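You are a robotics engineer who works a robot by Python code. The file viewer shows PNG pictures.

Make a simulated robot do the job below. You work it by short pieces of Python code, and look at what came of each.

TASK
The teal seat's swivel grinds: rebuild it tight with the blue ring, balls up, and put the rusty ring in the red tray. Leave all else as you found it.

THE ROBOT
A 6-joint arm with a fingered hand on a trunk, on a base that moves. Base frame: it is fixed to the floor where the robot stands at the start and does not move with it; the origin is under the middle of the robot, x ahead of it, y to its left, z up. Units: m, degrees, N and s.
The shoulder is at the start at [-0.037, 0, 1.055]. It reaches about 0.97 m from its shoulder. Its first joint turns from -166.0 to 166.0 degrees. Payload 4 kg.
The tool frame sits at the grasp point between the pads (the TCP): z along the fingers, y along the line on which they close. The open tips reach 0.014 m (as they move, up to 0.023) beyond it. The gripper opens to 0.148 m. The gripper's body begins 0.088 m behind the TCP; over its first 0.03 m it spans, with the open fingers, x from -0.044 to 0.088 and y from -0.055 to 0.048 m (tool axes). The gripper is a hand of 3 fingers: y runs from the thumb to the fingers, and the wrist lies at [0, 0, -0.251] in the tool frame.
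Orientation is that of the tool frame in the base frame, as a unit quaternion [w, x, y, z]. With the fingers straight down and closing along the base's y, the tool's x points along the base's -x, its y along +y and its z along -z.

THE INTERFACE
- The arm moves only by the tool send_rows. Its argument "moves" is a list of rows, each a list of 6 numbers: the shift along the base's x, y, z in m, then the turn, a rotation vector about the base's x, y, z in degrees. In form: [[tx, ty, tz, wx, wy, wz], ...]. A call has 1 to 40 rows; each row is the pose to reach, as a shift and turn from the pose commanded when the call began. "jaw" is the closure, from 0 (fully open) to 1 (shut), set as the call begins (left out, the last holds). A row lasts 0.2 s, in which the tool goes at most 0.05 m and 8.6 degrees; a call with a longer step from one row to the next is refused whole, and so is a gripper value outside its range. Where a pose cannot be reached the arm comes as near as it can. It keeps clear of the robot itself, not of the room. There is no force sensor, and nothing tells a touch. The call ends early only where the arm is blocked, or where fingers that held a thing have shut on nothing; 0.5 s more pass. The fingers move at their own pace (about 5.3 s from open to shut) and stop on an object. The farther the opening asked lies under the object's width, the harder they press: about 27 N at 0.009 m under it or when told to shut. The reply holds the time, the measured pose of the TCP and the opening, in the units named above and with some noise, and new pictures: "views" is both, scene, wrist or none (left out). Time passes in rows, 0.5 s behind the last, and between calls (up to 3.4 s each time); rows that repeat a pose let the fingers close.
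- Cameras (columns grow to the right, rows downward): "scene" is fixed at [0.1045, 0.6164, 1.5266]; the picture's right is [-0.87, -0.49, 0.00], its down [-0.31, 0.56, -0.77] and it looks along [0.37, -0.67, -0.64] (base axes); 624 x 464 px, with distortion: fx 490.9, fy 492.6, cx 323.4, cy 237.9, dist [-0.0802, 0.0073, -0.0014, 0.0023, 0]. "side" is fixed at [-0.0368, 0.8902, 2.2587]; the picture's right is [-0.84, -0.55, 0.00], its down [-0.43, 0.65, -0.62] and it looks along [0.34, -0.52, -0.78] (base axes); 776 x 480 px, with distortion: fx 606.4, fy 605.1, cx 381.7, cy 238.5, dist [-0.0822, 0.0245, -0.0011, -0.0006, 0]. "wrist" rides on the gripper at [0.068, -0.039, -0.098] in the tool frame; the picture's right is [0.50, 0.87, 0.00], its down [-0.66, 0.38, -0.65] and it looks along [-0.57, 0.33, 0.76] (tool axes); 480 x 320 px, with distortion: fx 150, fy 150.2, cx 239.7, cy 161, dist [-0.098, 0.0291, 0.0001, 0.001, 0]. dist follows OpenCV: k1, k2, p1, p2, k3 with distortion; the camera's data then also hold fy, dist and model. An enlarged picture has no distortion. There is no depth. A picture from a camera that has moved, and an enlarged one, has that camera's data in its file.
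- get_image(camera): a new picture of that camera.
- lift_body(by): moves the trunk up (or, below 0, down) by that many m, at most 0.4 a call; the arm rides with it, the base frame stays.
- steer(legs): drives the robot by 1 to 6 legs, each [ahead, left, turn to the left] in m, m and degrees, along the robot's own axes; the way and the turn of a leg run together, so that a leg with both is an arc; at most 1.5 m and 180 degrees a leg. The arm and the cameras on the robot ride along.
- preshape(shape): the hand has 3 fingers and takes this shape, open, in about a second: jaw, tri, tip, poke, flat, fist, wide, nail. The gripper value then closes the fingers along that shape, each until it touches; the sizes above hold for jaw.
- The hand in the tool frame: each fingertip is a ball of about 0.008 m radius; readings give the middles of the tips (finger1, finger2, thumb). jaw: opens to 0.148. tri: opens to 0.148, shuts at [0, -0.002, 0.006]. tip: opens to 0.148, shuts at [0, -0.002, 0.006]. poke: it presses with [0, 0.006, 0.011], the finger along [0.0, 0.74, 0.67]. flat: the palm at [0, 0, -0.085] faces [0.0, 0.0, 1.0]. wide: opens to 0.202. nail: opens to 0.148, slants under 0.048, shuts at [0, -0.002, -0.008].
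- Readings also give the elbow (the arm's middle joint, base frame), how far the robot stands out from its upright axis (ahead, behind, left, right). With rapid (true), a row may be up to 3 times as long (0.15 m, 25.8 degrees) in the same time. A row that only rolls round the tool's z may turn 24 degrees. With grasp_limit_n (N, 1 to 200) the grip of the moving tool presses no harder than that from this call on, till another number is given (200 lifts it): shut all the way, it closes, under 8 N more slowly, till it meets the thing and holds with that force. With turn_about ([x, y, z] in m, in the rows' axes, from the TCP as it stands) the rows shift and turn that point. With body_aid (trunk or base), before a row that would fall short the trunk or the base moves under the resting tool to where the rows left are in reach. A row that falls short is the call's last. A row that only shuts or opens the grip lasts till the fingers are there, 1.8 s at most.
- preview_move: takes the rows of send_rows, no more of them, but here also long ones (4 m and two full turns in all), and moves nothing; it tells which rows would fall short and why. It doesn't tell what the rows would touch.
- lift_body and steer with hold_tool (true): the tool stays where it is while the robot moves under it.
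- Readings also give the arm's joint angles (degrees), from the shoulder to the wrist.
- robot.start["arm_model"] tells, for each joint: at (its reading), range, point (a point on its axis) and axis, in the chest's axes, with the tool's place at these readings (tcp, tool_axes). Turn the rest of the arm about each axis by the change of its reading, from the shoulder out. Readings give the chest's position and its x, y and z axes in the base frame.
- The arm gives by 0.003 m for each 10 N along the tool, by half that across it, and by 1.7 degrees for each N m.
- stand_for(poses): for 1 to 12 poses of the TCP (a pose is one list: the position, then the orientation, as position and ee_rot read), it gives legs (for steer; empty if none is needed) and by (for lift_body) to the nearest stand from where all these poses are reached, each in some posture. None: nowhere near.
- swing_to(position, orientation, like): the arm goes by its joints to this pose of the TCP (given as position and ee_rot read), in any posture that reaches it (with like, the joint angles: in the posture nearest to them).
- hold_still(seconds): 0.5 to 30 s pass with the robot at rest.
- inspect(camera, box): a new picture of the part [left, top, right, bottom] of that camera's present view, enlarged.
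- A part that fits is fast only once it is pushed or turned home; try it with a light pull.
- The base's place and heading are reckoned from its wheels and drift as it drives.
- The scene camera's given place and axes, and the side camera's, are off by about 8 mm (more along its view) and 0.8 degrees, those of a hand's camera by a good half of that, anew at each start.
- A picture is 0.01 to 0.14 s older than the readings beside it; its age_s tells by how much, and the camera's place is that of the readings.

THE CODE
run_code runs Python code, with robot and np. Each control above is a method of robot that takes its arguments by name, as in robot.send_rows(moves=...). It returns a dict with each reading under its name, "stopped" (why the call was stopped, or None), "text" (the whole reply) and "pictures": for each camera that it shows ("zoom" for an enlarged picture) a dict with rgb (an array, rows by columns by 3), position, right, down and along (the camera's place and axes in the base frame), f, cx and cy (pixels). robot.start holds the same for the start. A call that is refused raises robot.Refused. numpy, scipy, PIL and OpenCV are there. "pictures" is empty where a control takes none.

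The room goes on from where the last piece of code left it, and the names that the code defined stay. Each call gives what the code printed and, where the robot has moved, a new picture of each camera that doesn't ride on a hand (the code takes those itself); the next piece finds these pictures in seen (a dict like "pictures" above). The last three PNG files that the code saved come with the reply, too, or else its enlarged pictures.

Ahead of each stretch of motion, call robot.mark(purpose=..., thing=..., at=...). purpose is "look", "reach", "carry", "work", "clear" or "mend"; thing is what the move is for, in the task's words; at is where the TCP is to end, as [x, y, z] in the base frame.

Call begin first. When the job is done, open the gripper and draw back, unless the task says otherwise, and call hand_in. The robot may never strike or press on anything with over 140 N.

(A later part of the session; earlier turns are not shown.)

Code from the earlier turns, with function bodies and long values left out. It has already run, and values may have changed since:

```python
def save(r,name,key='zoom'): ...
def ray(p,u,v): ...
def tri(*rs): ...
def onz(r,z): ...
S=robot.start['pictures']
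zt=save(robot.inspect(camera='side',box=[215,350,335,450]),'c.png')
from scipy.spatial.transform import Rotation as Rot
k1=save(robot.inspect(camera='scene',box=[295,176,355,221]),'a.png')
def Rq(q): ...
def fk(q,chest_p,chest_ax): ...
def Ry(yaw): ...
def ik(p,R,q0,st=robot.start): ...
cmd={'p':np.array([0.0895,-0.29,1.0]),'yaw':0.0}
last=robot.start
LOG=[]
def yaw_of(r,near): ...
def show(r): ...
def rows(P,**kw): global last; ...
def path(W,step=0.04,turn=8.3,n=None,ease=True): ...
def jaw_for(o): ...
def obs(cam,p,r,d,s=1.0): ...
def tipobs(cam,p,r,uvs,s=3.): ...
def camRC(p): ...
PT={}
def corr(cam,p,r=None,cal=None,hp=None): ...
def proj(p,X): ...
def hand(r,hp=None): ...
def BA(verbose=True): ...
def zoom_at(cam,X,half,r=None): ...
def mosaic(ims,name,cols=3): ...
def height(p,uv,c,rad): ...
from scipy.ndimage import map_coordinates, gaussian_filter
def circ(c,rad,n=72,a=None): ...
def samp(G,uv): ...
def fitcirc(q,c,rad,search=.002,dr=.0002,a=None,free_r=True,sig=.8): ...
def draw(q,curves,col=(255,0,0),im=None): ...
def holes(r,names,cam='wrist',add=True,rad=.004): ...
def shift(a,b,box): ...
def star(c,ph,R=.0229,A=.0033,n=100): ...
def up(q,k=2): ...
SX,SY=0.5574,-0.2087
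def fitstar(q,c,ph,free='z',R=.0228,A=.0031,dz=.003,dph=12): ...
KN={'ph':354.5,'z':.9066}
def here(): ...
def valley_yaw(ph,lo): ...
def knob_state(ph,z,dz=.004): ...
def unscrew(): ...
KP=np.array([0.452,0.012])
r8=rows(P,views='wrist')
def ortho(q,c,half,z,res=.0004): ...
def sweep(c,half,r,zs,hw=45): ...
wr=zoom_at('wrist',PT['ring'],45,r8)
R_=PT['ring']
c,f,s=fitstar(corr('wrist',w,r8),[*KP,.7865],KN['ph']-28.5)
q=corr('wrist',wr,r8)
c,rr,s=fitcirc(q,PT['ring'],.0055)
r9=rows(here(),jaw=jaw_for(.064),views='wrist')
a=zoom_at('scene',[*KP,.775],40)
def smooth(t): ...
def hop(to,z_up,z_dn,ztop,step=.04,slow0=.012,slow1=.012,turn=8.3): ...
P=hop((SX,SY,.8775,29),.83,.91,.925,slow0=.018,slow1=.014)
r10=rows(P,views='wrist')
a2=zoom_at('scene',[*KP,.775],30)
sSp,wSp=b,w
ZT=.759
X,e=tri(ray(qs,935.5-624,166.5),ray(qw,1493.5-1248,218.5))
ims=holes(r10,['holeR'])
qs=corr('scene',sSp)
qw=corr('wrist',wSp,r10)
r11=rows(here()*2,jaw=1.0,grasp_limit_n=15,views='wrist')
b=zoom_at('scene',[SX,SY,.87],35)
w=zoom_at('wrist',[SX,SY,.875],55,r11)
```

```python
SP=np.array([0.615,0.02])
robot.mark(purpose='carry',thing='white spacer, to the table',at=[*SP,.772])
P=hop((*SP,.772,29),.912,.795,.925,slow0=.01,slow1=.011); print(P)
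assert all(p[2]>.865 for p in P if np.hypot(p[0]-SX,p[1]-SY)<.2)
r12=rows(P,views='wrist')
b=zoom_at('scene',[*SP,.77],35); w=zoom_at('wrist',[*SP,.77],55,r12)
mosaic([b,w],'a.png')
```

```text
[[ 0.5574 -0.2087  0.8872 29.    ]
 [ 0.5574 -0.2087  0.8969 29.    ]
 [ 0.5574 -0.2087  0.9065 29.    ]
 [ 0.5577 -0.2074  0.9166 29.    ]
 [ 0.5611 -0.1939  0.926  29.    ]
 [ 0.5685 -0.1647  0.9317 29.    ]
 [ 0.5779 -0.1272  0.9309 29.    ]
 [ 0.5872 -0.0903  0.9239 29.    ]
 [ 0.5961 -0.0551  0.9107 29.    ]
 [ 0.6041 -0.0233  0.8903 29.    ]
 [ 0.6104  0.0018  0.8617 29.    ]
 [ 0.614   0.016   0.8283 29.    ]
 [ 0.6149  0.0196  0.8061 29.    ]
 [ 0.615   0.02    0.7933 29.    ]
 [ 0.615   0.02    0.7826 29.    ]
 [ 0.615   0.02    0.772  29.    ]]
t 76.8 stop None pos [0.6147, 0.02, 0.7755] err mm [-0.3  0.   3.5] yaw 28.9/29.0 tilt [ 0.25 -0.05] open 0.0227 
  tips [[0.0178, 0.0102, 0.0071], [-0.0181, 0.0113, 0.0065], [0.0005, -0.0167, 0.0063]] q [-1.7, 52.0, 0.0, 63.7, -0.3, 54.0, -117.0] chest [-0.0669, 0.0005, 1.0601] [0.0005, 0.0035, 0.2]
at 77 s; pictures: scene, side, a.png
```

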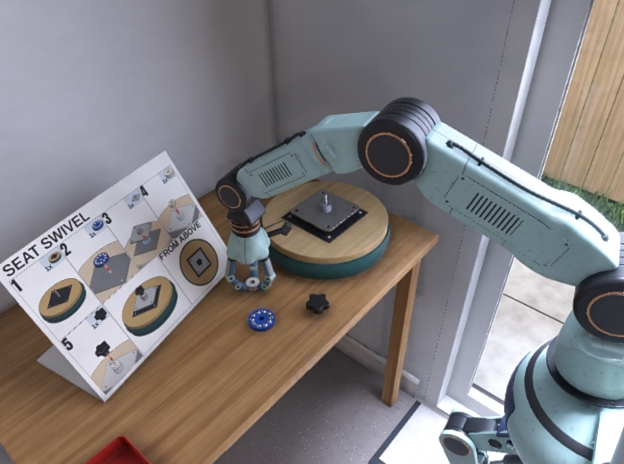

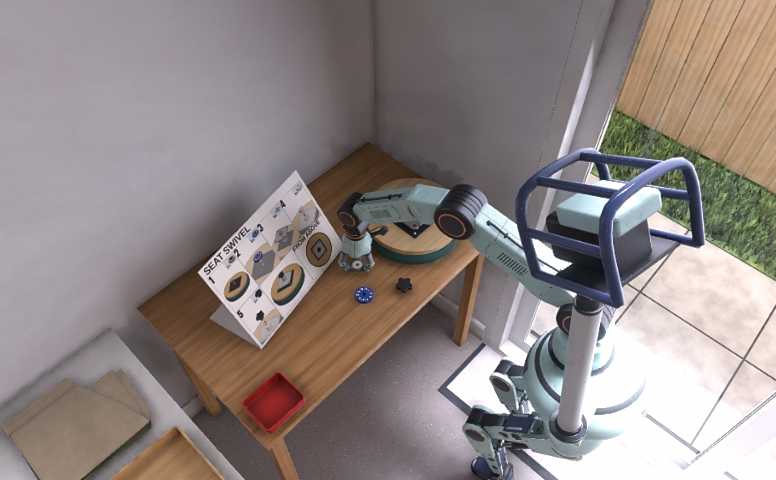

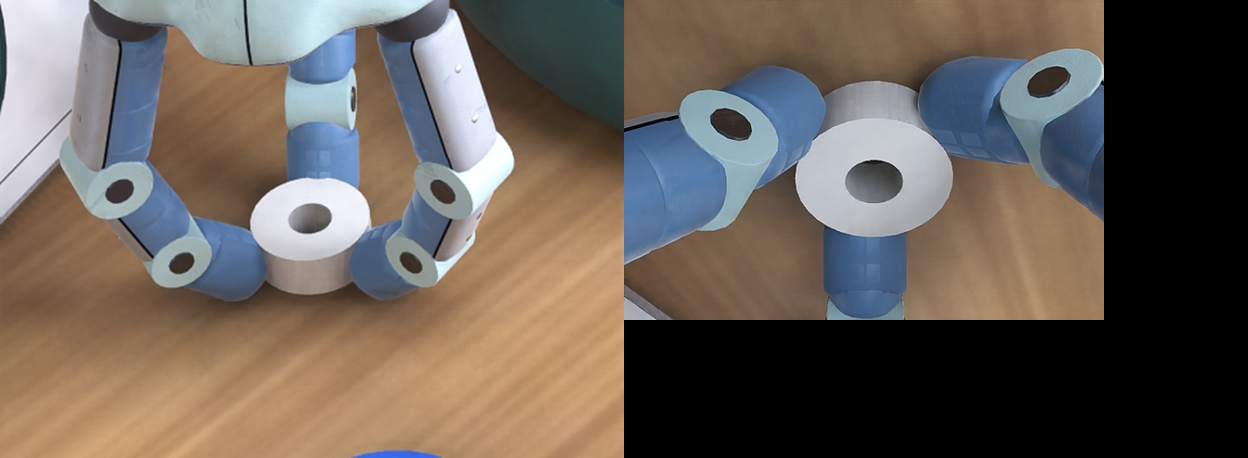

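```python
for z in(.775,.776): print(fitcirc(corr('scene',b),[*SP,z],.015,search=.003),fitcirc(corr('wrist',w,r12),[*SP,z],.015,search=.003))
robot.mark(purpose='clear',thing='white spacer',at=[*SP,.80])
r13=rows([(*SP,.7745,29)]*2,jaw=jaw_for(.05),views='wrist')
b13=zoom_at('scene',[*SP,.77],35); w13=zoom_at('wrist',[*SP,.77],55,r13)
for z in(.771,.772,.773): print(fitcirc(corr('scene',b13),[*SP,z],.015,search=.004),fitcirc(corr('wrist',w13,r13),[*SP,z],.015,search=.004))
robot.mark(purpose='reach',thing='swivel plate, by its hub',at=[SX,SY,.8665])
P=hop((SX,SY,.8665,29),.80,.912,.925,slow0=.016,slow1=.013); print(P)
r14=rows(P,views='wrist')
b14=zoom_at('scene',[SX,SY,.865],35); w14=zoom_at('wrist',[SX,SY,.865],55,r14)
mosaic([b13,w13,b14,w14],'a.png',2)
```

```text
(array([0.6147, 0.02  , 0.775 ]), np.float64(0.014975753071306008), np.float64(9.259387171689854)) (array([0.6144, 0.022 , 0.775 ]), np.float64(0.01518546818279928), np.float64(9.641635898715599))
(array([0.614 , 0.0208, 0.776 ]), np.float64(0.014953771937433493), np.float64(9.26479389503631)) (array([0.614 , 0.0212, 0.776 ]), np.float64(0.015021589767193751), np.float64(9.676804383819315))
t 77.7 stop None pos [0.6147, 0.02, 0.7757] err mm [-0.3  0.   1.2] yaw 28.9/29.0 tilt [0.11 0.03] open 0.0528 
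  tips [[0.0291, 0.018, 0.0055], [-0.0294, 0.017, 0.0061], [0.0, -0.0349, 0.0054]] q [-1.7, 52.0, 0.0, 63.7, -0.4, 54.1, -116.9] chest [-0.0665, 0.0004, 1.0601] [0.0005, 0.0035, 0.2]
(array([0.615 , 0.0176, 0.771 ]), np.float64(0.015030745115254353), np.float64(10.161365322150752)) (array([0.6146, 0.0201, 0.771 ]), np.float64(0.01526348536114276), np.float64(11.1633237822983))
(array([0.6143, 0.0184, 0.772 ]), np.float64(0.015013155701167335), np.float64(10.167144618369328)) (array([0.6142, 0.0194, 0.772 ]), np.float64(0.01510636777820646), np.float64(11.202890279765272))
(array([0.6136, 0.0192, 0.773 ]), np.float64(0.014991676695716574), np.float64(10.172984634973867)) (array([0.6138, 0.0187, 0.773 ]), np.float64(0.014950170485979911), np.float64(11.242794259221617))
[[ 0.615   0.02    0.7896 29.    ]
 [ 0.615   0.0199  0.8053 29.    ]
 [ 0.6141  0.0166  0.83   29.    ]
 [ 0.6105  0.0021  0.8637 29.    ]
 [ 0.6042 -0.0228  0.8912 29.    ]
 [ 0.5963 -0.0541  0.9108 29.    ]
 [ 0.5877 -0.0885  0.9235 29.    ]
 [ 0.5786 -0.1245  0.9304 29.    ]
 [ 0.5694 -0.1611  0.9316 29.    ]
 [ 0.5615 -0.1926  0.9262 29.    ]
 [ 0.5576 -0.2078  0.9158 29.    ]
 [ 0.5574 -0.2087  0.9033 29.    ]
 [ 0.5574 -0.2087  0.8911 29.    ]
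 [ 0.5574 -0.2087  0.8788 29.    ]
 [ 0.5574 -0.2087  0.8665 29.    ]]
t 81.1 stop None pos [0.5564, -0.2083, 0.8656] err mm [-1.   0.4 -0.9] yaw 28.9/29.0 tilt [0.11 0.03] open 0.0508 
  tips [[0.0292, 0.0161, 0.0054], [-0.029, 0.0171, 0.0061], [-0.0003, -0.0328, 0.0062]] q [20.0, 41.2, 0.0, 70.4, 4.1, 58.9, -140.7] chest [-0.0663, 0.0004, 1.0601] [0.0005, 0.0035, 0.2]
at 81 s; pictures: scene, side, a.png
```

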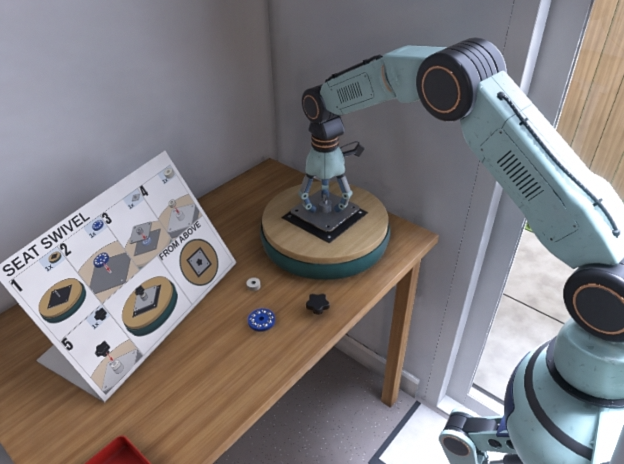

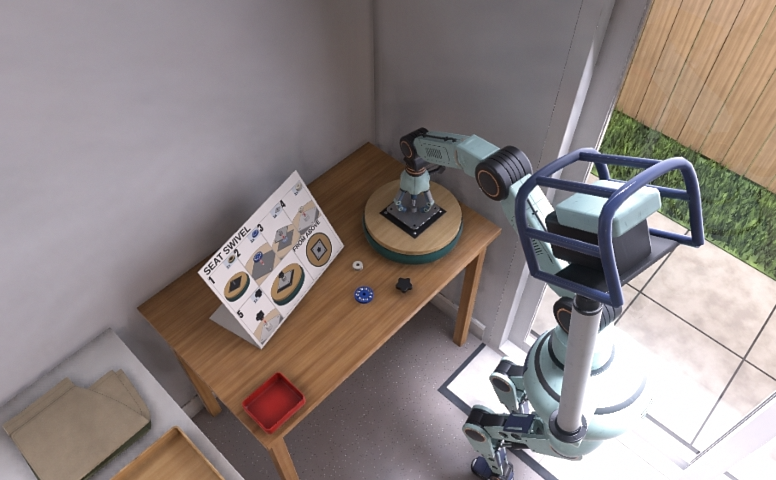

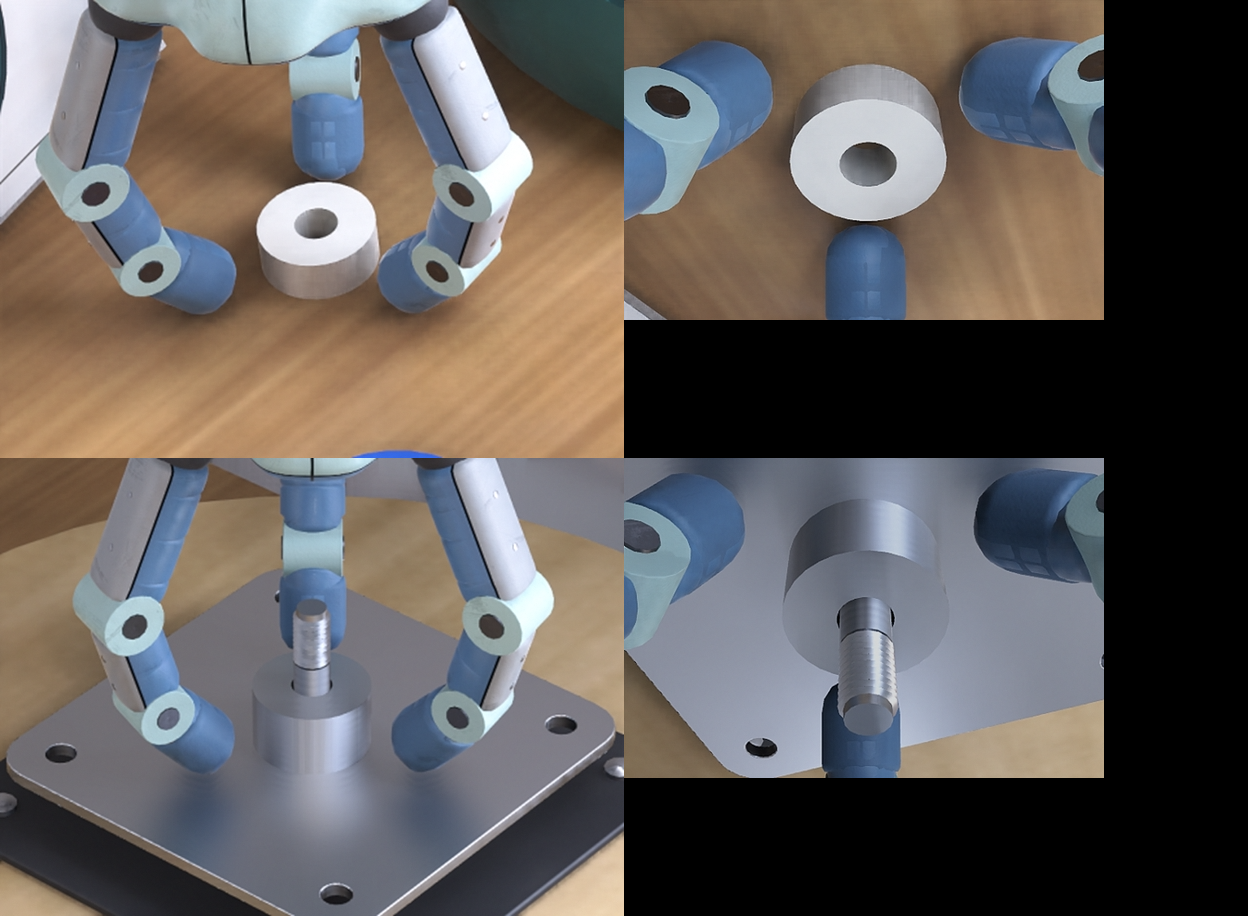

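```python
ZT=.760
r15=rows(here(),jaw=1.0,grasp_limit_n=200,views='wrist')
w15=zoom_at('wrist',[SX,SY,.865],55,r15)
robot.mark(purpose='carry',thing='swivel plate, off the stud to the table',at=[.55,.25,.782])
r16=rows([(SX,SY,z,29) for z in (.871,.879,.889,.900,.911,.922,.932,.938)],views='wrist')
b16=zoom_at('scene',[SX,SY,.885],55); w16=zoom_at('wrist',[SX,SY,.937],55,r16)
mosaic([b16,w15,w16],'a.png')
```

```text
t 82.8 stop None pos [0.5564, -0.2081, 0.8655] err mm [-1.   0.6 -1. ] yaw 28.9/29.0 tilt [0.11 0.03] open 0.0268 
  tips [[0.0185, 0.0108, 0.004], [-0.0179, 0.0106, 0.0067], [-0.0003, -0.0206, 0.0049]] q [20.0, 41.1, 0.0, 70.4, 4.1, 58.9, -140.7] chest [-0.0663, 0.0004, 1.0601] [0.0005, 0.0035, 0.2]
t 84.8 stop None pos [0.5578, -0.2083, 0.9387] err mm [0.4 0.4 0.7] yaw 28.9/29.0 tilt [0.11 0.03] open 0.0269 
  tips [[0.0171, 0.0111, 0.0056], [-0.0179, 0.0105, 0.0057], [-0.0001, -0.0192, 0.0042]] q [20.4, 36.5, 0.0, 66.6, 3.8, 67.3, -140.4] chest [-0.0661, 0.0003, 1.0601] [0.0005, 0.0035, 0.2]
at 85 s; pictures: scene, side, a.png
```

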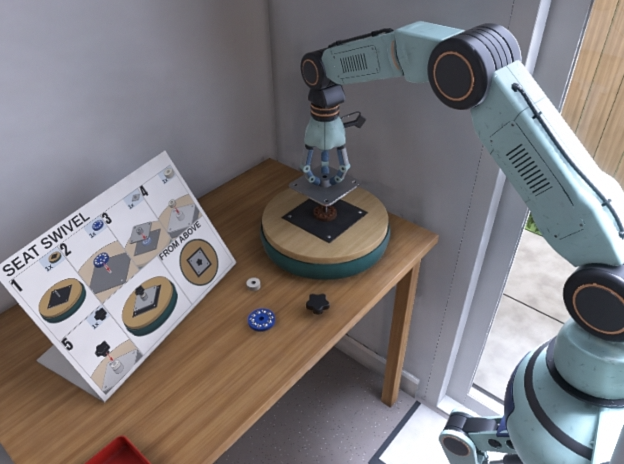

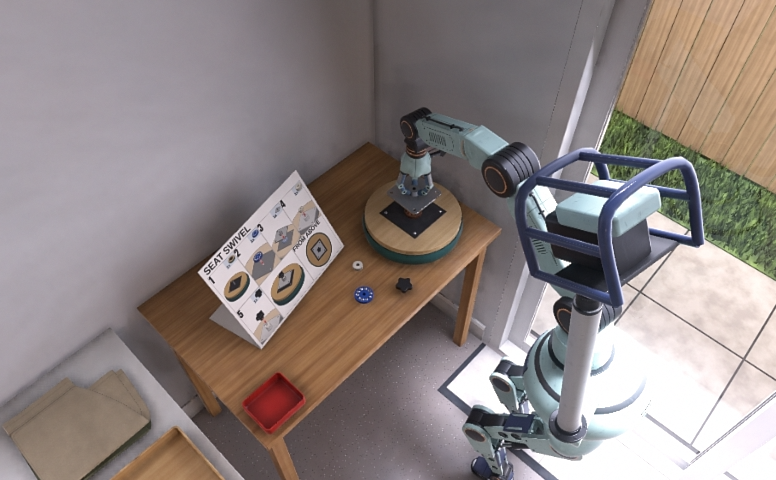

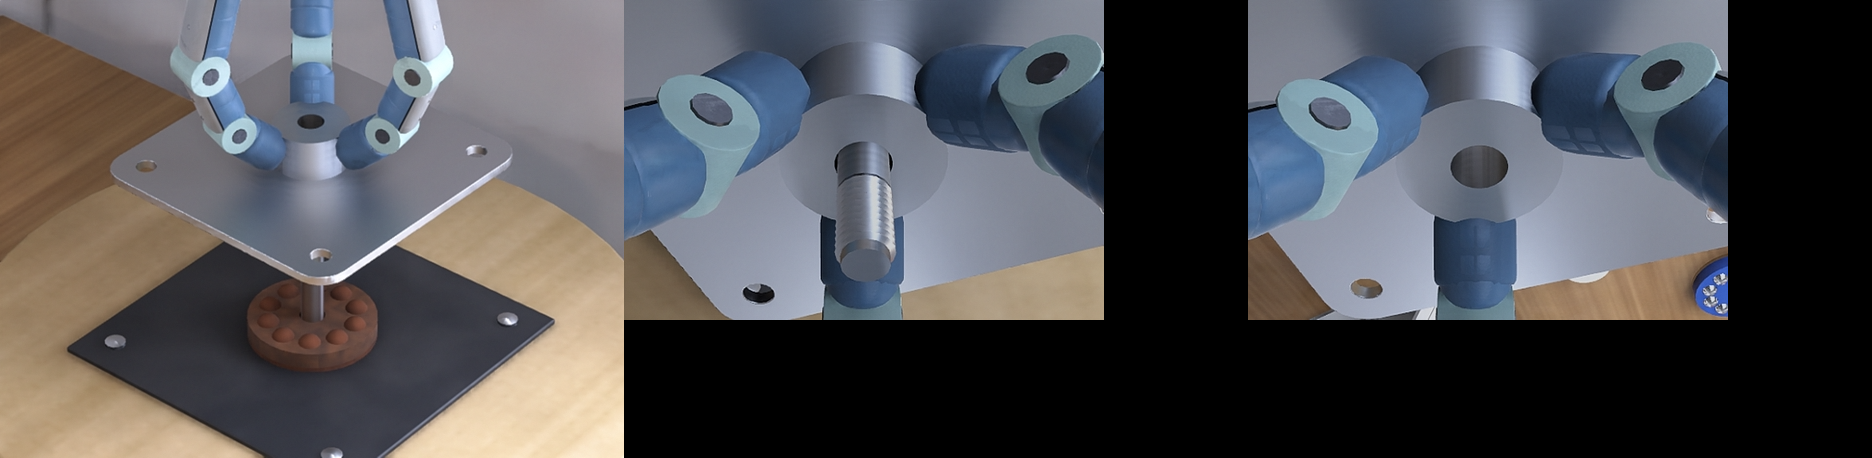

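```python
PP=np.array([.55,.25])
P=hop((*PP,.781,29),.938,.805,.925,slow0=.018,slow1=.011); print(P)
assert all(p[2]>.87 for p in P if p[1]<.05)
r17=rows(P,views='wrist')
b17=zoom_at('scene',[*PP,.775],65); w17=zoom_at('wrist',[*PP,.78],55,r17); sR=zoom_at('scene',[SX,SY,.85],30); dR=zoom_at('side',[SX,SY,.85],30)
mosaic([b17,w17,sR,dR],'a.png',2)
```

```text
[[ 0.557  -0.1854  0.9394 29.    ]
 [ 0.5564 -0.1485  0.9391 29.    ]
 [ 0.5558 -0.1103  0.9376 29.    ]
 [ 0.5552 -0.0722  0.9351 29.    ]
 [ 0.5546 -0.0341  0.9318 29.    ]
 [ 0.554   0.0039  0.9274 29.    ]
 [ 0.5534  0.0417  0.9218 29.    ]
 [ 0.5528  0.0792  0.9148 29.    ]
 [ 0.5522  0.1164  0.906  29.    ]
 [ 0.5516  0.1529  0.8947 29.    ]
 [ 0.551   0.1882  0.88   29.    ]
 [ 0.5505  0.2204  0.8596 29.    ]
 [ 0.5501  0.2428  0.8334 29.    ]
 [ 0.55    0.2493  0.814  29.    ]
 [ 0.55    0.25    0.802  29.    ]
 [ 0.55    0.25    0.7915 29.    ]
 [ 0.55    0.25    0.781  29.    ]]
t 88.7 stop None pos [0.5496, 0.2502, 0.7815] err mm [-0.4  0.2  0.5] yaw 28.7/29.0 tilt [0.11 0.03] open 0.0269 
  tips [[0.0171, 0.0111, 0.0056], [-0.0176, 0.0102, 0.0048], [-0.0001, -0.0192, 0.0042]] q [-23.3, 49.7, 0.0, 68.9, -5.1, 52.0, -92.7] chest [-0.0662, 0.0005, 1.0601] [0.0005, 0.0035, 0.2]
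at 89 s; pictures: scene, side, a.png
```

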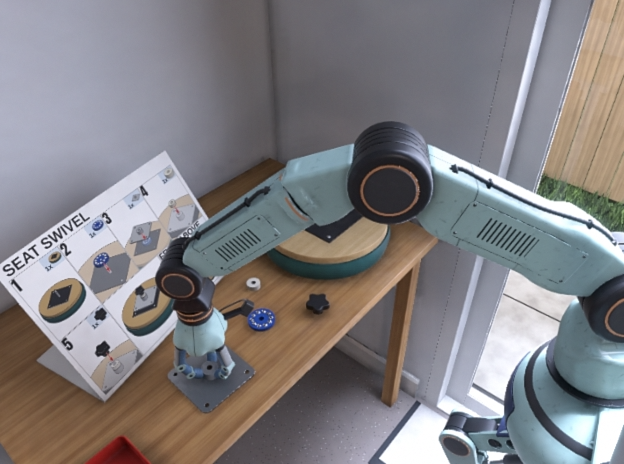

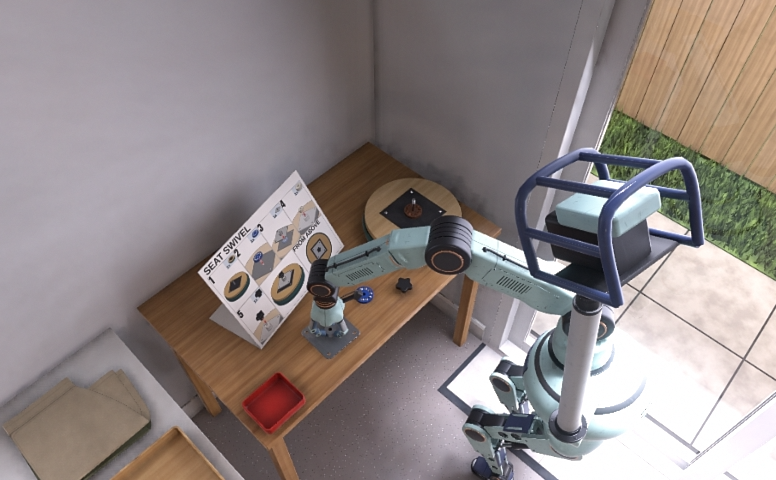

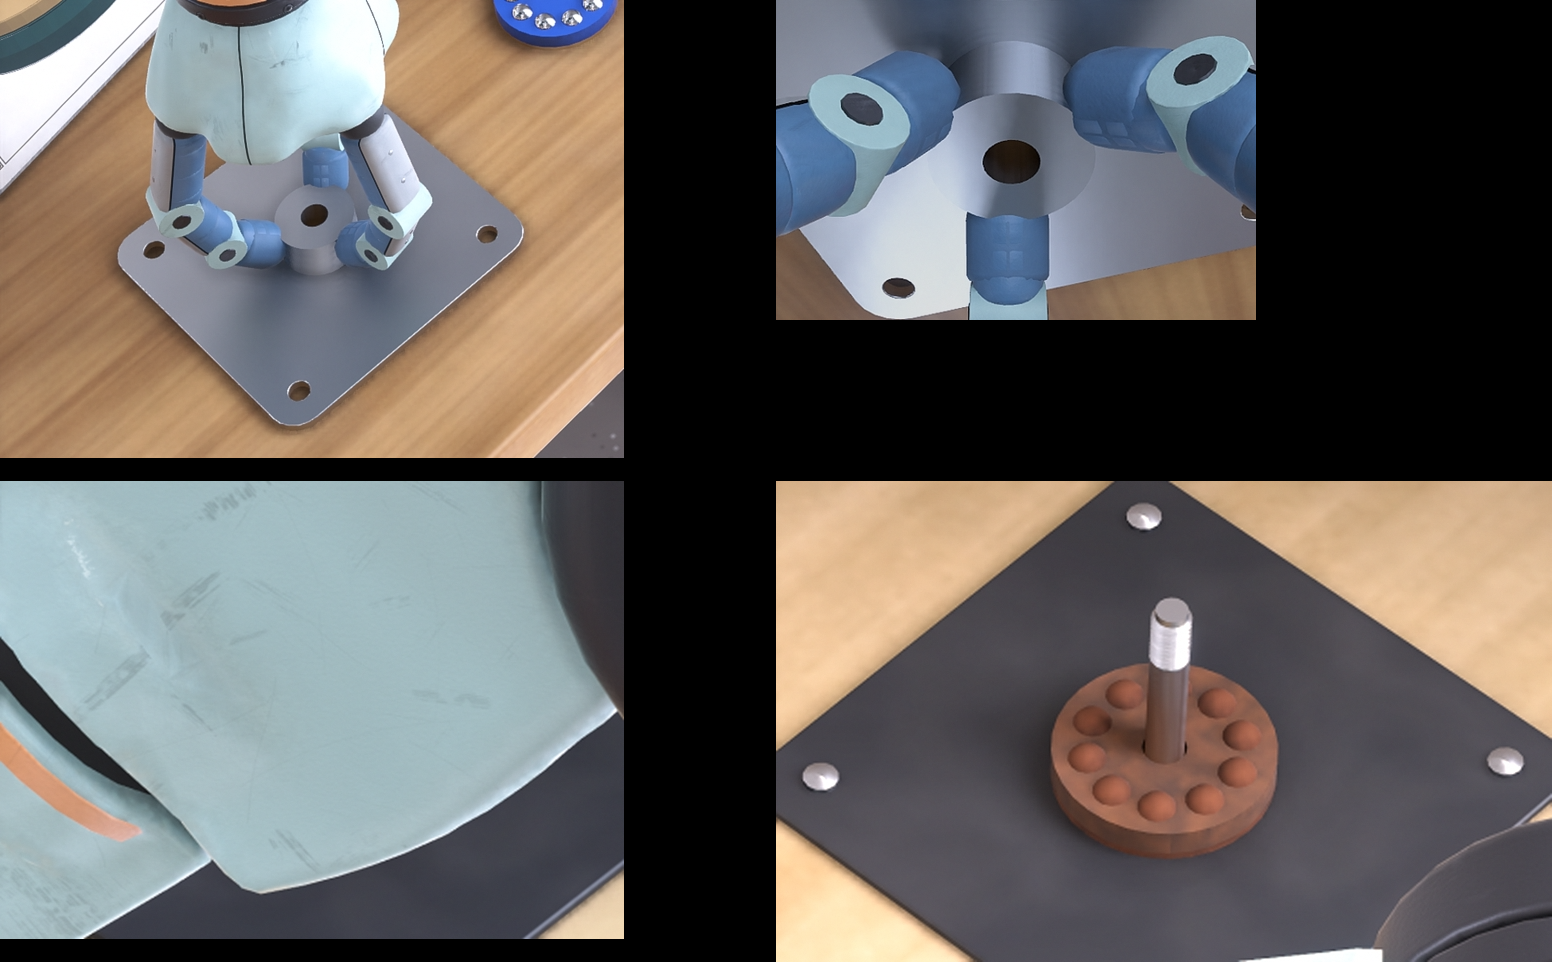

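```python
robot.mark(purpose='clear',thing='swivel plate',at=[*PP,.81])
r18=rows(here(),jaw=jaw_for(.046),views='wrist')
b18=zoom_at('scene',[*PP,.775],65); w18=zoom_at('wrist',[*PP,.78],55,r18)
for z in(.781,.782,.783): print(fitcirc(corr('scene',b18),[*PP,z],.0055,search=.004),fitcirc(corr('wrist',w18,r18),[*PP,z],.0055,search=.004))
robot.mark(purpose='reach',thing='rusty ring',at=[SX,SY,.845])
P=hop((SX,SY,.845,29),.805,.914,.94,slow0=.016,slow1=.016); P=np.vstack([P[:-1],[(SX,SY,.8505,29)],P[-1:]]); print(P)
r19=rows(P,jaw=jaw_for(.072),views='wrist')
b19=zoom_at('scene',[SX,SY,.85],40); w19=zoom_at('wrist',[SX,SY,.845],75,r19)
mosaic([b19,w19],'a.png',2)
for z in(.839,.840,.841): print(fitcirc(corr('scene',b19),[SX,SY,z],.028),fitcirc(corr('wrist',w19,r19),[SX,SY,z],.028))
```

```text
t 89.9 stop None pos [0.5489, 0.2501, 0.7824] err mm [-1.1  0.1  1.4] yaw 28.9/29.0 tilt [ 0.14 -0.08] open 0.0476 
  tips [[0.0271, 0.0148, 0.0047], [-0.0276, 0.0165, 0.0057], [0.0001, -0.0312, 0.0057]] q [-23.3, 49.7, 0.0, 69.0, -5.1, 52.0, -92.7] chest [-0.0664, 0.0004, 1.0601] [0.0005, 0.0035, 0.2]
(array([0.5501, 0.2494, 0.781 ]), np.float64(0.005422860220833679), np.float64(8.208946093798602)) (array([0.5506, 0.2499, 0.781 ]), np.float64(0.005540046371764598), np.float64(11.367532668075508))
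(array([0.5495, 0.2498, 0.782 ]), np.float64(0.005415731440140591), np.float64(8.213957876571278)) (array([0.5502, 0.2492, 0.782 ]), np.float64(0.005480177589015281), np.float64(11.409149504448127))
(array([0.5489, 0.2503, 0.783 ]), np.float64(0.0054082284512864546), np.float64(8.218990564865832)) (array([0.5497, 0.2484, 0.783 ]), np.float64(0.005419642008788151), np.float64(11.450610261957387))
[[ 0.55    0.25    0.7963 29.    ]
 [ 0.55    0.2497  0.8126 29.    ]
 [ 0.5501  0.2427  0.8386 29.    ]
 [ 0.5505  0.2204  0.869  29.    ]
 [ 0.551   0.1897  0.8915 29.    ]
 [ 0.5515  0.1554  0.9081 29.    ]
 [ 0.5521  0.1194  0.9205 29.    ]
 [ 0.5527  0.0825  0.9298 29.    ]
 [ 0.5533  0.045   0.9367 29.    ]
 [ 0.5539  0.0071  0.9415 29.    ]
 [ 0.5545 -0.0309  0.9444 29.    ]
 [ 0.5551 -0.069   0.9454 29.    ]
 [ 0.5558 -0.1071  0.9445 29.    ]
 [ 0.5564 -0.145   0.941  29.    ]
 [ 0.557  -0.1821  0.9335 29.    ]
 [ 0.5573 -0.2055  0.9214 29.    ]
 [ 0.5574 -0.2087  0.906  29.    ]
 [ 0.5574 -0.2087  0.8908 29.    ]
 [ 0.5574 -0.2087  0.8755 29.    ]
 [ 0.5574 -0.2087  0.8603 29.    ]
 [ 0.5574 -0.2087  0.8505 29.    ]
 [ 0.5574 -0.2087  0.845  29.    ]]
t 94.7 stop None pos [0.5577, -0.208, 0.8457] err mm [0.3 0.7 0.7] yaw 28.9/29.0 tilt [0.11 0.03] open 0.0716 
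  tips [[0.0385, 0.0225, 0.0057], [-0.038, 0.0218, 0.0062], [0.0003, -0.0443, 0.0061]] q [19.8, 42.7, 0.0, 71.1, 4.2, 56.7, -140.7] chest [-0.0666, 0.0005, 1.0601] [0.0005, 0.0035, 0.2]
(array([ 0.5586, -0.2108,  0.839 ]), np.float64(0.02805333550019667), np.float64(4.137714946925493)) (array([ 0.5584, -0.2091,  0.839 ]), np.float64(0.028023818834151216), np.float64(4.596278155086722))
(array([ 0.558 , -0.2096,  0.84  ]), np.float64(0.028012731727055564), np.float64(4.14026410442024)) (array([ 0.558 , -0.2098,  0.84  ]), np.float64(0.027739187972955884), np.float64(4.614124848983191))
(array([ 0.5573, -0.2084,  0.841 ]), np.float64(0.027968409184452574), np.float64(4.142753127786585)) (array([ 0.5576, -0.2105,  0.841 ]), np.float64(0.02745528838193134), np.float64(4.6320477999071805))
at 95 s; pictures: scene, side, a.png
```

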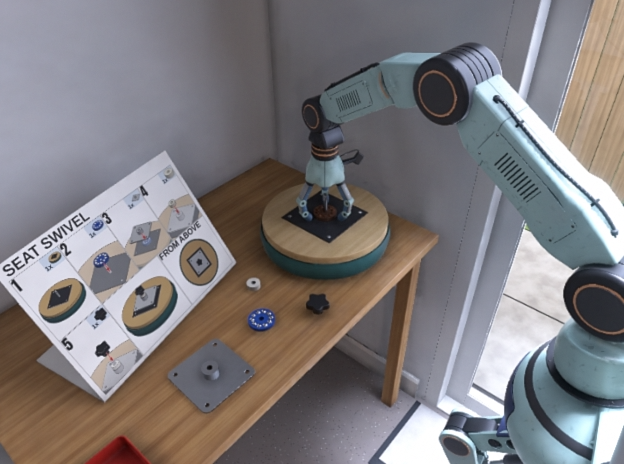

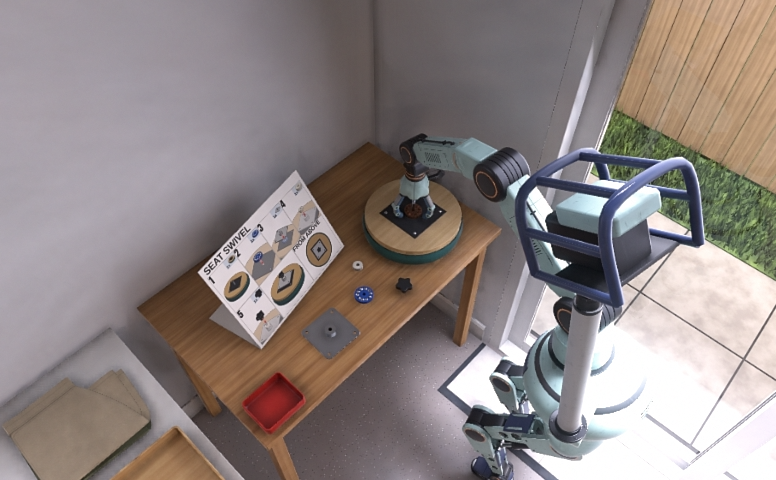

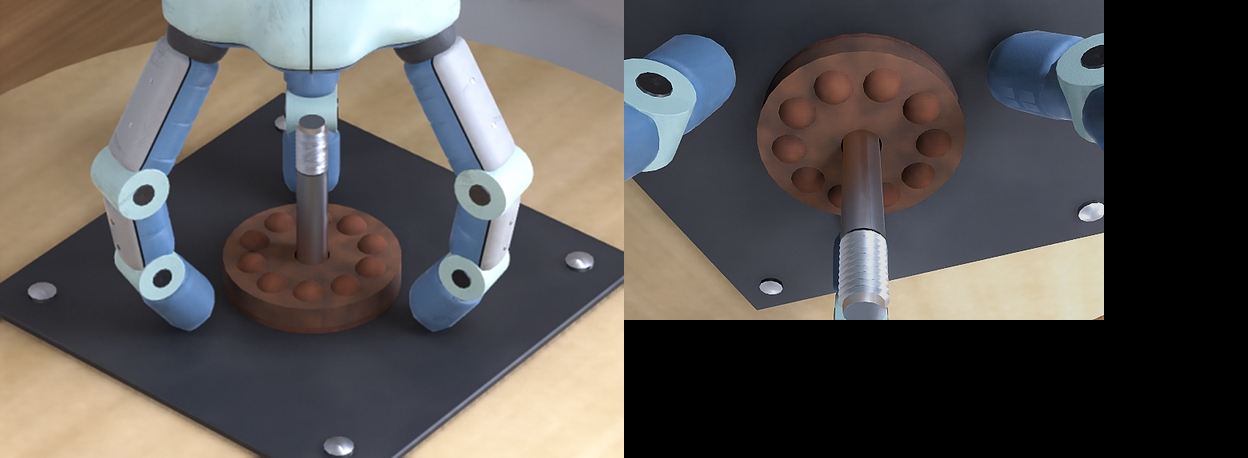

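```python
r20=rows([(SX,SY,.8442,29)]*2,jaw=1.0,grasp_limit_n=12,views='wrist')
b20=zoom_at('scene',[SX,SY,.85],40); w20=zoom_at('wrist',[SX,SY,.845],75,r20)
mosaic([b20,w20],'a.png',2)
```

```text
t 96.5 stop None pos [0.5571, -0.2082, 0.8456] err mm [-0.3  0.5  1.4] yaw 28.9/29.0 tilt [0.22 0.06] open 0.0502 
  tips [[0.0296, 0.0169, 0.0053], [-0.0293, 0.0167, 0.0058], [0.0, -0.0316, 0.0055]] q [19.9, 42.7, 0.0, 71.1, 4.3, 56.6, -140.8] chest [-0.0665, 0.0005, 1.0601] [0.0005, 0.0035, 0.2]
at 97 s; pictures: scene, side, a.png
```

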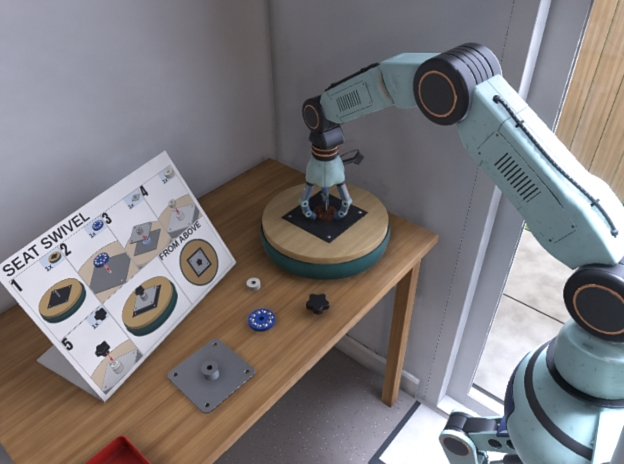

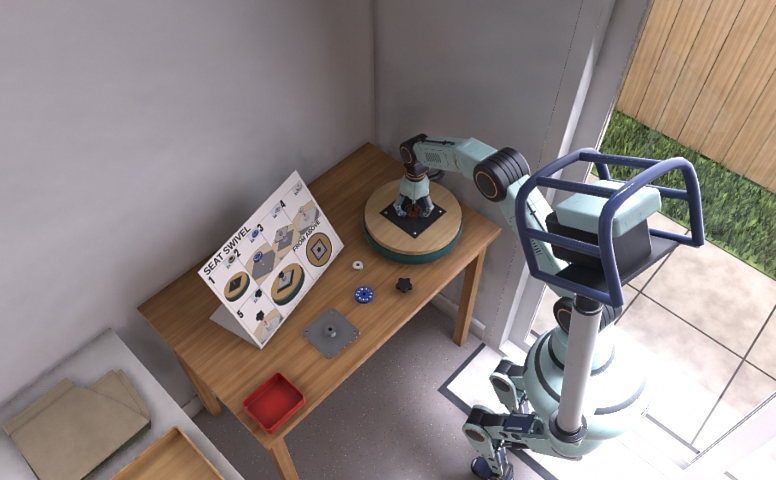

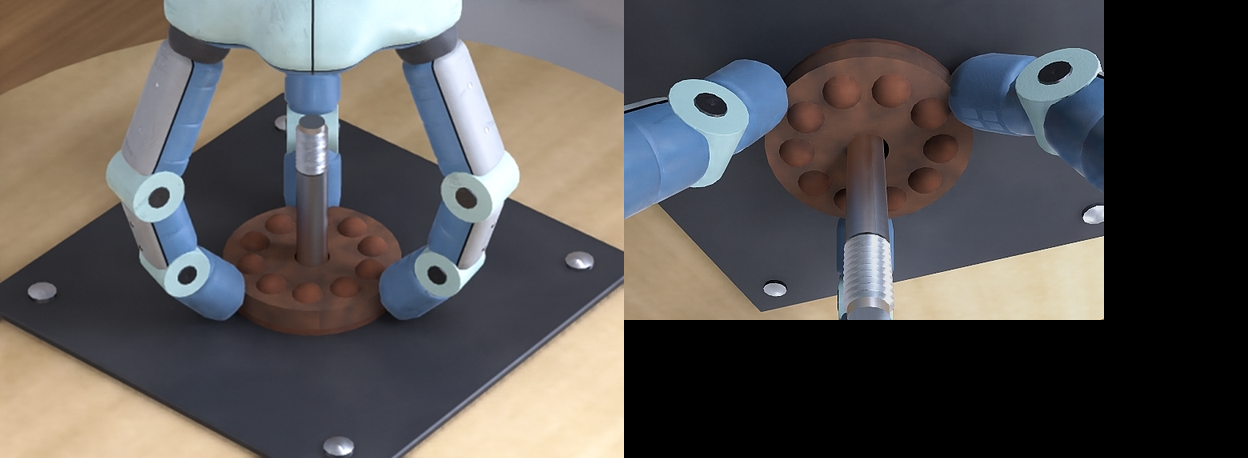

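```python
q=corr('side',zt); qs_=corr('scene',S['scene']); qd_=corr('side',S['side'])
print(tri(ray(qs_,122,436),ray(q,405,105)))
TR=np.array([onz(ray(q,*uv),0.79) for uv in [(405,105),(236,257),(358,382),(528,221)]]); print(TR,TR.mean(0))
robot.mark(purpose='carry',thing='rusty ring, off the stud to the red tray',at=[*TR.mean(0)[:2],.785])
r21=rows([(SX,SY,z,29) for z in (.849,.856,.865,.875,.885,.895,.905,.915,.922)],views='wrist')
b21=zoom_at('scene',[SX,SY,.90],45); w21=zoom_at('wrist',[SX,SY,.921],75,r21)
mosaic([b21,w21],'a.png',2)
```

```text
(array([0.5886, 0.4331, 0.7846]), [0.00038402528004562316, 0.0003840252800455807])
[[0.5865 0.4343 0.79  ]
 [0.6073 0.5547 0.79  ]
 [0.5068 0.5728 0.79  ]
 [0.4858 0.4521 0.79  ]] [0.5466 0.5035 0.79  ]
t 98.7 stop None pos [0.5578, -0.2084, 0.9221] err mm [0.4 0.3 0.1] yaw 28.9/29.0 tilt [ 0.14 -0.08] open 0.0496 
  tips [[0.0288, 0.0171, 0.0057], [-0.0273, 0.0175, 0.0059], [0.0, -0.0316, 0.0055]] q [20.3, 37.3, 0.0, 67.8, 3.9, 65.3, -140.5] chest [-0.0665, 0.0004, 1.0601] [0.0005, 0.0035, 0.2]
at 99 s; pictures: scene, side, a.png
```

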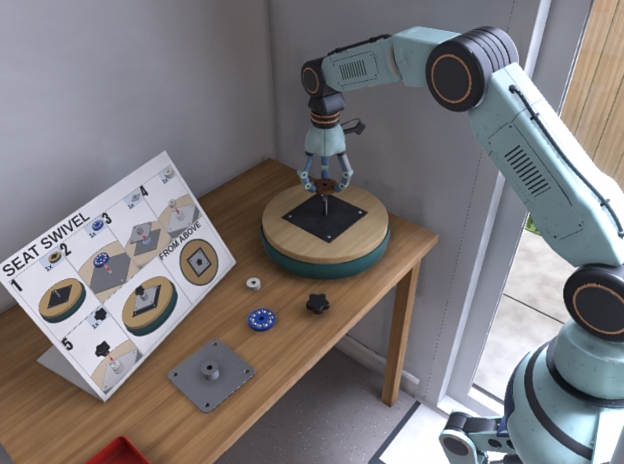

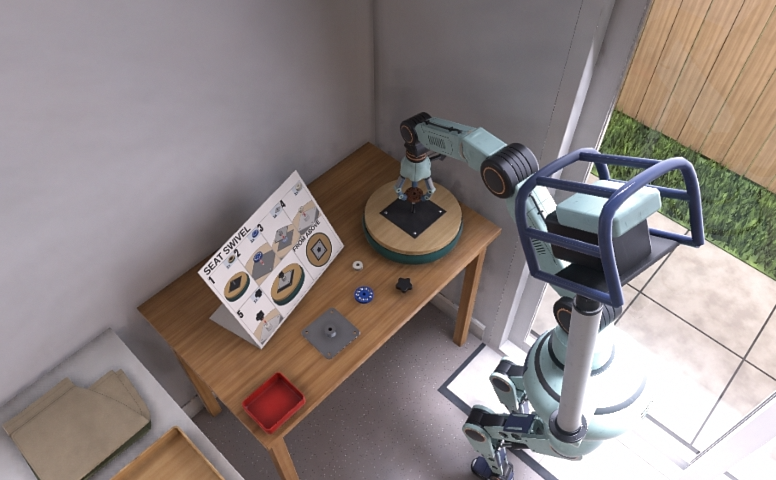

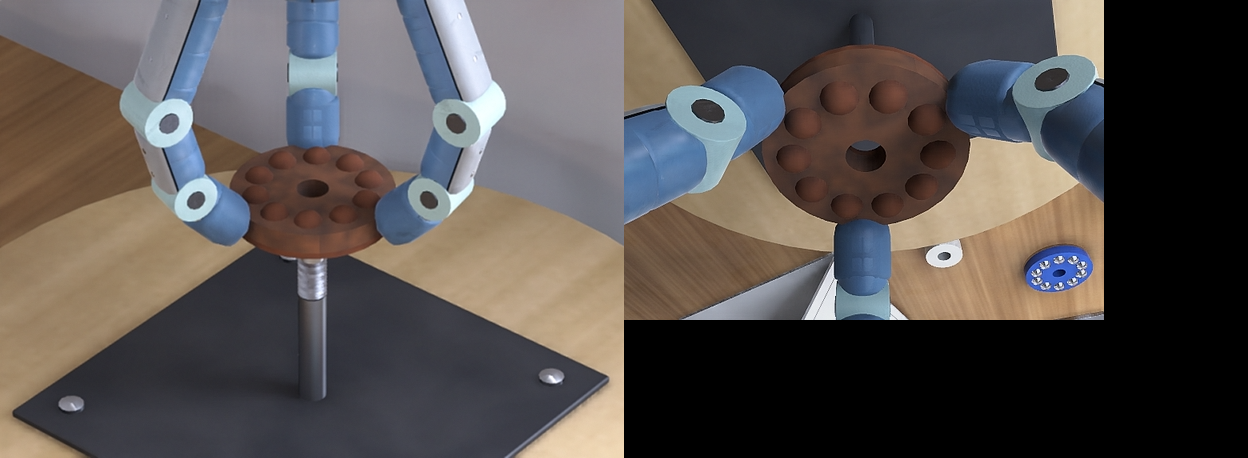

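```python
zt2=zoom_at('side',[.547,.503,.78],52); q=corr('side',zt2)
def rrect(c,a,b,th,rad,z,n=25):
    pts=[]
    for k,(sx,sy) in enumerate([(1,1),(-1,1),(-1,-1),(1,-1)]):
        for t in np.linspace(0,np.pi/2,5)+k*np.pi/2: pts.append((sx*(a-rad)+rad*np.cos(t),sy*(b-rad)+rad*np.sin(t)))
    pts=np.array(pts+pts[:1]); s=np.r_[0,np.cumsum(np.linalg.norm(np.diff(pts,axis=0),axis=1))]; t=np.linspace(0,s[-1],4*n)
    p=np.c_[np.interp(t,s,pts[:,0]),np.interp(t,s,pts[:,1])]; th=np.radians(th); M=np.array([[np.cos(th),-np.sin(th)],[np.sin(th),np.cos(th)]])
    return np.c_[p@M.T+c,np.full(len(p),z)]
TC=np.array([.5466,.5035])
mosaic([draw(q,[rrect(TC,.055,.065,-10,.012,.79,60),rrect(TC,.055,.065,-10,.012,.76,60)],(0,0,255))],'a.png')
def Rfull(yaw,tilt,az=41): return Rot.from_rotvec(np.radians(tilt)*np.array([np.sin(np.radians(az)),-np.cos(np.radians(az)),0])).as_matrix()@Ry(yaw)
def finger_spheres(dr):
    out=[]
    ch=np.array([(.033+dr,.0055,.0095),(.0507+dr*.8,-.0113,.010),(.060+dr*.5,-.041,.013),(.04,-.09,.011)])
    for a in np.radians([30,150,270]):
        for i in range(3):
            for t in np.linspace(0,1,6):
                r,z,rad=ch[i]*(1-t)+ch[i+1]*t; out.append((r*np.cos(a),r*np.sin(a),z,rad))
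    for a in np.linspace(0,6.28,12): out.append((.023*np.cos(a),.023*np.sin(a),.0105,.006))
    return np.array(out)
FS=finger_spheres(.005)
def clear(p,R,TC=TC,a=.053,b=.063,th=-10,rim=.79,floor=.763):
    X=FS[:,:3]@R.T+p; th=np.radians(th); M=np.array([[np.cos(th),-np.sin(th)],[np.sin(th),np.cos(th)]]); L=np.abs((X[:,:2]-TC)@M)
    dh=np.minimum(a-L[:,0],b-L[:,1]); dz=np.clip(X[:,2]-rim,0,None); d=np.where(dz>0,np.hypot(np.clip(dh,0,None),dz),dh)
    return (d-FS[:,3]).min(),(X[:,2]-FS[:,3]-floor).min()
SH=np.array([-.037,0,1.055])
def plan(**kw):
    res=[]
    for z in(.786,.79,.795,.80):
        best=None
        for tilt in(14,16,18,20,23):
            for yaw in range(-50,71,10):
                R=Rfull(yaw,tilt)
                for dx in np.arange(-.024,.021,.004):
                    for dy in np.arange(-.028,.021,.004):
                        p=np.r_[kw.get('TC',TC)+[dx,dy],z]
                        if np.linalg.norm(p-.251*R[:,2]-SH)>.703: continue
                        c=min(clear(p,R,**kw))
                        if best is None or c>best[0]: best=(c,tilt,yaw,p,clear(p,R,**kw))
        print(best); res.append(best)
    return res
res=plan()
for c,tilt,yaw,p,_ in res:
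    R=Rfull(yaw,tilt); print(ik(p,R,[-39,65,0,30,0,50,-70])[0])
    print(robot.preview_move(moves=[[*(p+[0,0,.06]-cmd['p']),*Rot.from_matrix(R@Ry(29).T).as_rotvec(degrees=True)],[*(p-cmd['p']),*Rot.from_matrix(R@Ry(29).T).as_rotvec(degrees=True)]])['text'])
```

```text
(np.float64(-0.0007289419205460668), 20, 10, array([0.5626, 0.5075, 0.786 ]), (np.float64(-0.0002946902058245538), np.float64(-0.0007289419205460668)))
(np.float64(0.00285930689442581), 20, 0, array([0.5626, 0.5115, 0.79  ]), (np.float64(0.00285930689442581), np.float64(0.0033453745874437724)))
(np.float64(0.006432064694851131), 20, -10, array([0.5586, 0.5155, 0.795 ]), (np.float64(0.006432064694851131), np.float64(0.007231306807023441)))
(np.float64(0.011166299442796235), 18, -30, array([0.5466, 0.5155, 0.8   ]), (np.float64(0.011570186697722572), np.float64(0.011166299442796235)))
[-40.2686  65.0357   0.      41.5255  -8.0194  45.8479 -56.7457]
every row is in reach
fingertips at the last pose, as now bent (base frame): [[0.533, 0.521, 0.775], [0.587, 0.529, 0.792], [0.57, 0.479, 0.776]]
[-40.5557  65.466    0.      39.9902  -8.0534  46.9806 -46.5816]
every row is in reach
fingertips at the last pose, as now bent (base frame): [[0.535, 0.53, 0.781], [0.59, 0.529, 0.796], [0.565, 0.482, 0.779]]
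[-41.0619  64.9195   0.      40.3997  -8.3501  47.1859 -35.9487]
every row is in reach
fingertips at the last pose, as now bent (base frame): [[0.535, 0.539, 0.788], [0.589, 0.528, 0.8], [0.555, 0.487, 0.783]]
[-41.7791  64.0533   0.      41.0407  -8.5811  49.507  -15.1834]
every row is in reach
fingertips at the last pose, as now bent (base frame): [[0.531, 0.546, 0.797], [0.58, 0.517, 0.803], [0.533, 0.491, 0.787]]
at 99 s; pictures: scene, side, a.png
```

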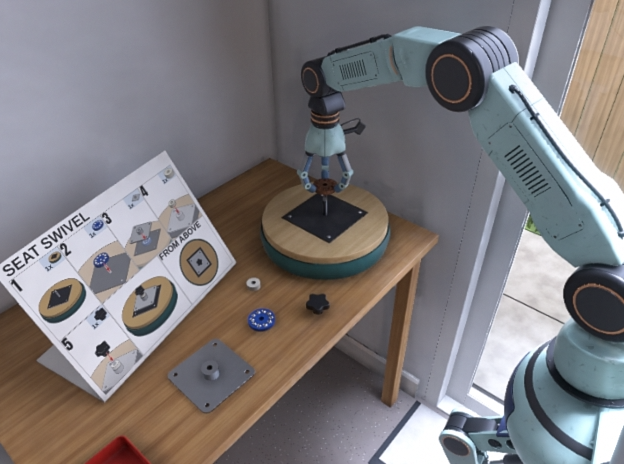

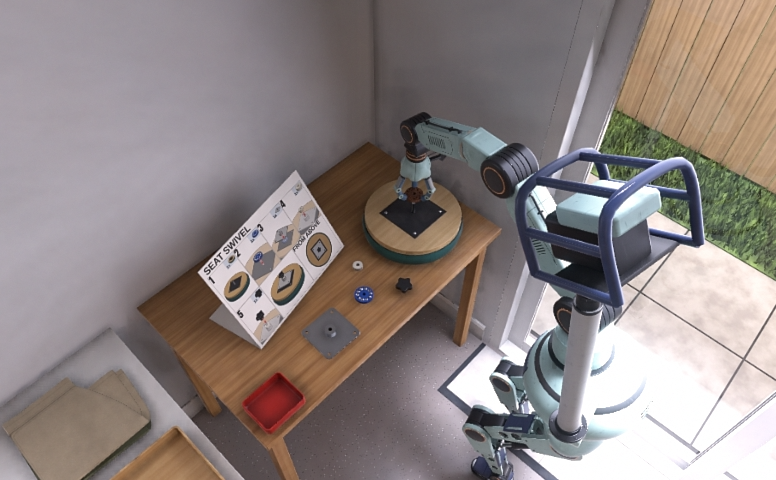

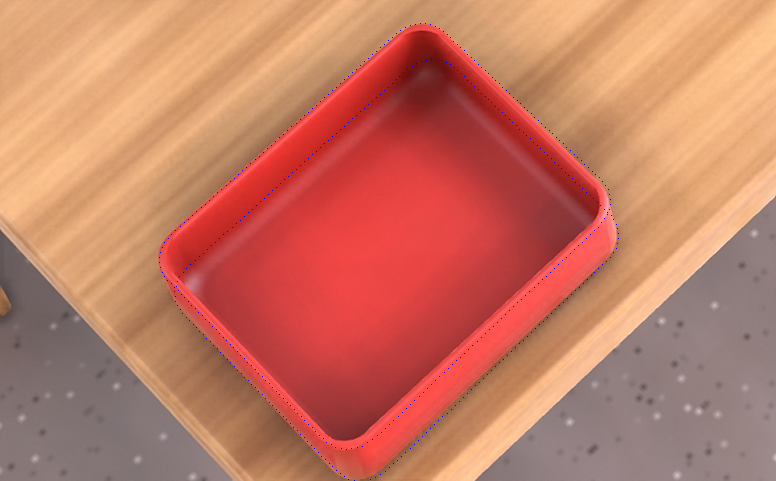

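```python
def plan(zs=(.786,.788,.79,.793),tilts=(11,13,15,17),yaws=range(-30,41,10),**kw):
    res=[]
    for z in zs:
        best=None
        for tilt in tilts:
            for yaw in yaws:
                R=Rfull(yaw,tilt)
                for dx in np.arange(-.004,.022,.002):
                    for dy in np.arange(-.01,.017,.002):
                        p=np.r_[kw.get('TC',TC)+[dx,dy],z]
                        if np.linalg.norm(p-.251*R[:,2]-SH)>.728: continue
                        c=min(clear(p,R,**kw))
                        if best is None or c>best[0]: best=(c,tilt,yaw,p,clear(p,R,**kw))
        print(best); res.append(best)
    return res
FS=finger_spheres(.004)
res=plan(a=.051,b=.062)
cmd['tilt']=0.
def rowsT(P,T,preview=False,**kw):
    global last
    Rc=Rfull(cmd['yaw'],cmd['tilt'])
    mv=[[*map(float,x[:3]-cmd['p']),*map(float,Rot.from_matrix(Rfull(x[3],t)@Rc.T).as_rotvec(degrees=True))] for x,t in zip(np.array(P,float),T)]
    if preview: return robot.preview_move(moves=mv)['text']
    r=robot.send_rows(moves=mv,**kw); last=r; cmd.update(p=np.array(P[-1][:3],float),yaw=float(P[-1][3]),tilt=float(T[-1])); LOG.append((dict(cmd),r)); show(r)
    if r['stopped']: print(r['text'])
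    return r
c,tilt,yaw,p,_=res[2]
P=hop((p[0]-.004,p[1]-.004,.83,yaw),.922,.832,.915,slow0=.018,slow1=.016); T=tilt*smooth(np.clip((P[:,1]-.0)/(P[-1,1]-.0),0,1)); print(np.c_[P,T])
t=rowsT(P,T,True); print(t); assert t.startswith('every')
robot.mark(purpose='carry',thing='rusty ring, to the red tray',at=list(p))
r22=rowsT(P,T,views='wrist')
w22=zoom_at('wrist',[*TC,.79],130,r22); d22=zoom_at('side',[*TC,.80],70)
mosaic([draw(up(corr('wrist',w22,r22)),[rrect(TC,.054,.065,-10,.012,.79,150)],(0,255,255)),d22],'a.png')
```

```text
(np.float64(0.0014257528587990898), 11, -30, array([0.5426, 0.5095, 0.786 ]), (np.float64(0.0025528171524491373), np.float64(0.0014257528587990898)))
(np.float64(0.0034257528587990915), 11, -30, array([0.5426, 0.5095, 0.788 ]), (np.float64(0.003515840908272755), np.float64(0.0034257528587990915)))
(np.float64(0.005425752858799093), 11, -30, array([0.5426, 0.5115, 0.79  ]), (np.float64(0.0055924056256909035), np.float64(0.005425752858799093)))
(np.float64(0.0075477668245632085), 11, -30, array([0.5426, 0.5115, 0.793 ]), (np.float64(0.0075477668245632085), np.float64(0.008425752858799096)))
[[  0.5568  -0.1846   0.9235  27.0172   0.    ]
 [  0.5558  -0.1468   0.924   23.899    0.    ]
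 [  0.5548  -0.1078   0.9239  20.6849   0.    ]
 [  0.5537  -0.0688   0.9234  17.4711   0.    ]
 [  0.5527  -0.0297   0.9226  14.2577   0.    ]
 [  0.5517   0.0093   0.9215  11.0449   0.0108]
 [  0.5507   0.0482   0.9201   7.8329   0.2793]
 [  0.5496   0.0872   0.9184   4.6219   0.8631]
 [  0.5486   0.1262   0.9164   1.4122   1.702 ]
 [  0.5476   0.1651   0.914   -1.7957   2.7359]
 [  0.5466   0.204    0.9111  -5.0013   3.9045]
 [  0.5455   0.2429   0.9078  -8.2036   5.1479]
 [  0.5445   0.2817   0.9039 -11.4015   6.4061]
 [  0.5435   0.3205   0.8993 -14.5928   7.6193]
 [  0.5425   0.3591   0.8937 -17.7738   8.728 ]
 [  0.5415   0.3975   0.8868 -20.9374   9.6735]
 [  0.5405   0.4355   0.878  -24.0669  10.3983]
 [  0.5395   0.4724   0.8655 -27.1096  10.8495]
 [  0.5388   0.5007   0.8476 -29.436   10.994 ]
 [  0.5386   0.5075   0.83   -30.      11.    ]]
every row is in reach
fingertips at the last pose, as now bent (base frame): [[0.523, 0.537, 0.826], [0.572, 0.509, 0.829], [0.524, 0.482, 0.82]]
t 103.2 stop None pos [0.5373, 0.5074, 0.831] err mm [-1.3 -0.1  1. ] yaw -30.2/-30.0 tilt [8.25 7.  ] open 0.0497 
  tips [[0.0288, 0.0171, 0.0057], [-0.0281, 0.0188, 0.0066], [0.0, -0.0316, 0.0055]] q [-42.2, 68.4, 0.0, 25.8, -7.6, 67.5, -16.8] chest [-0.0663, 0.0005, 1.0601] [0.0005, 0.0035, 0.2]
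at 103 s; pictures: scene, side, a.png
```

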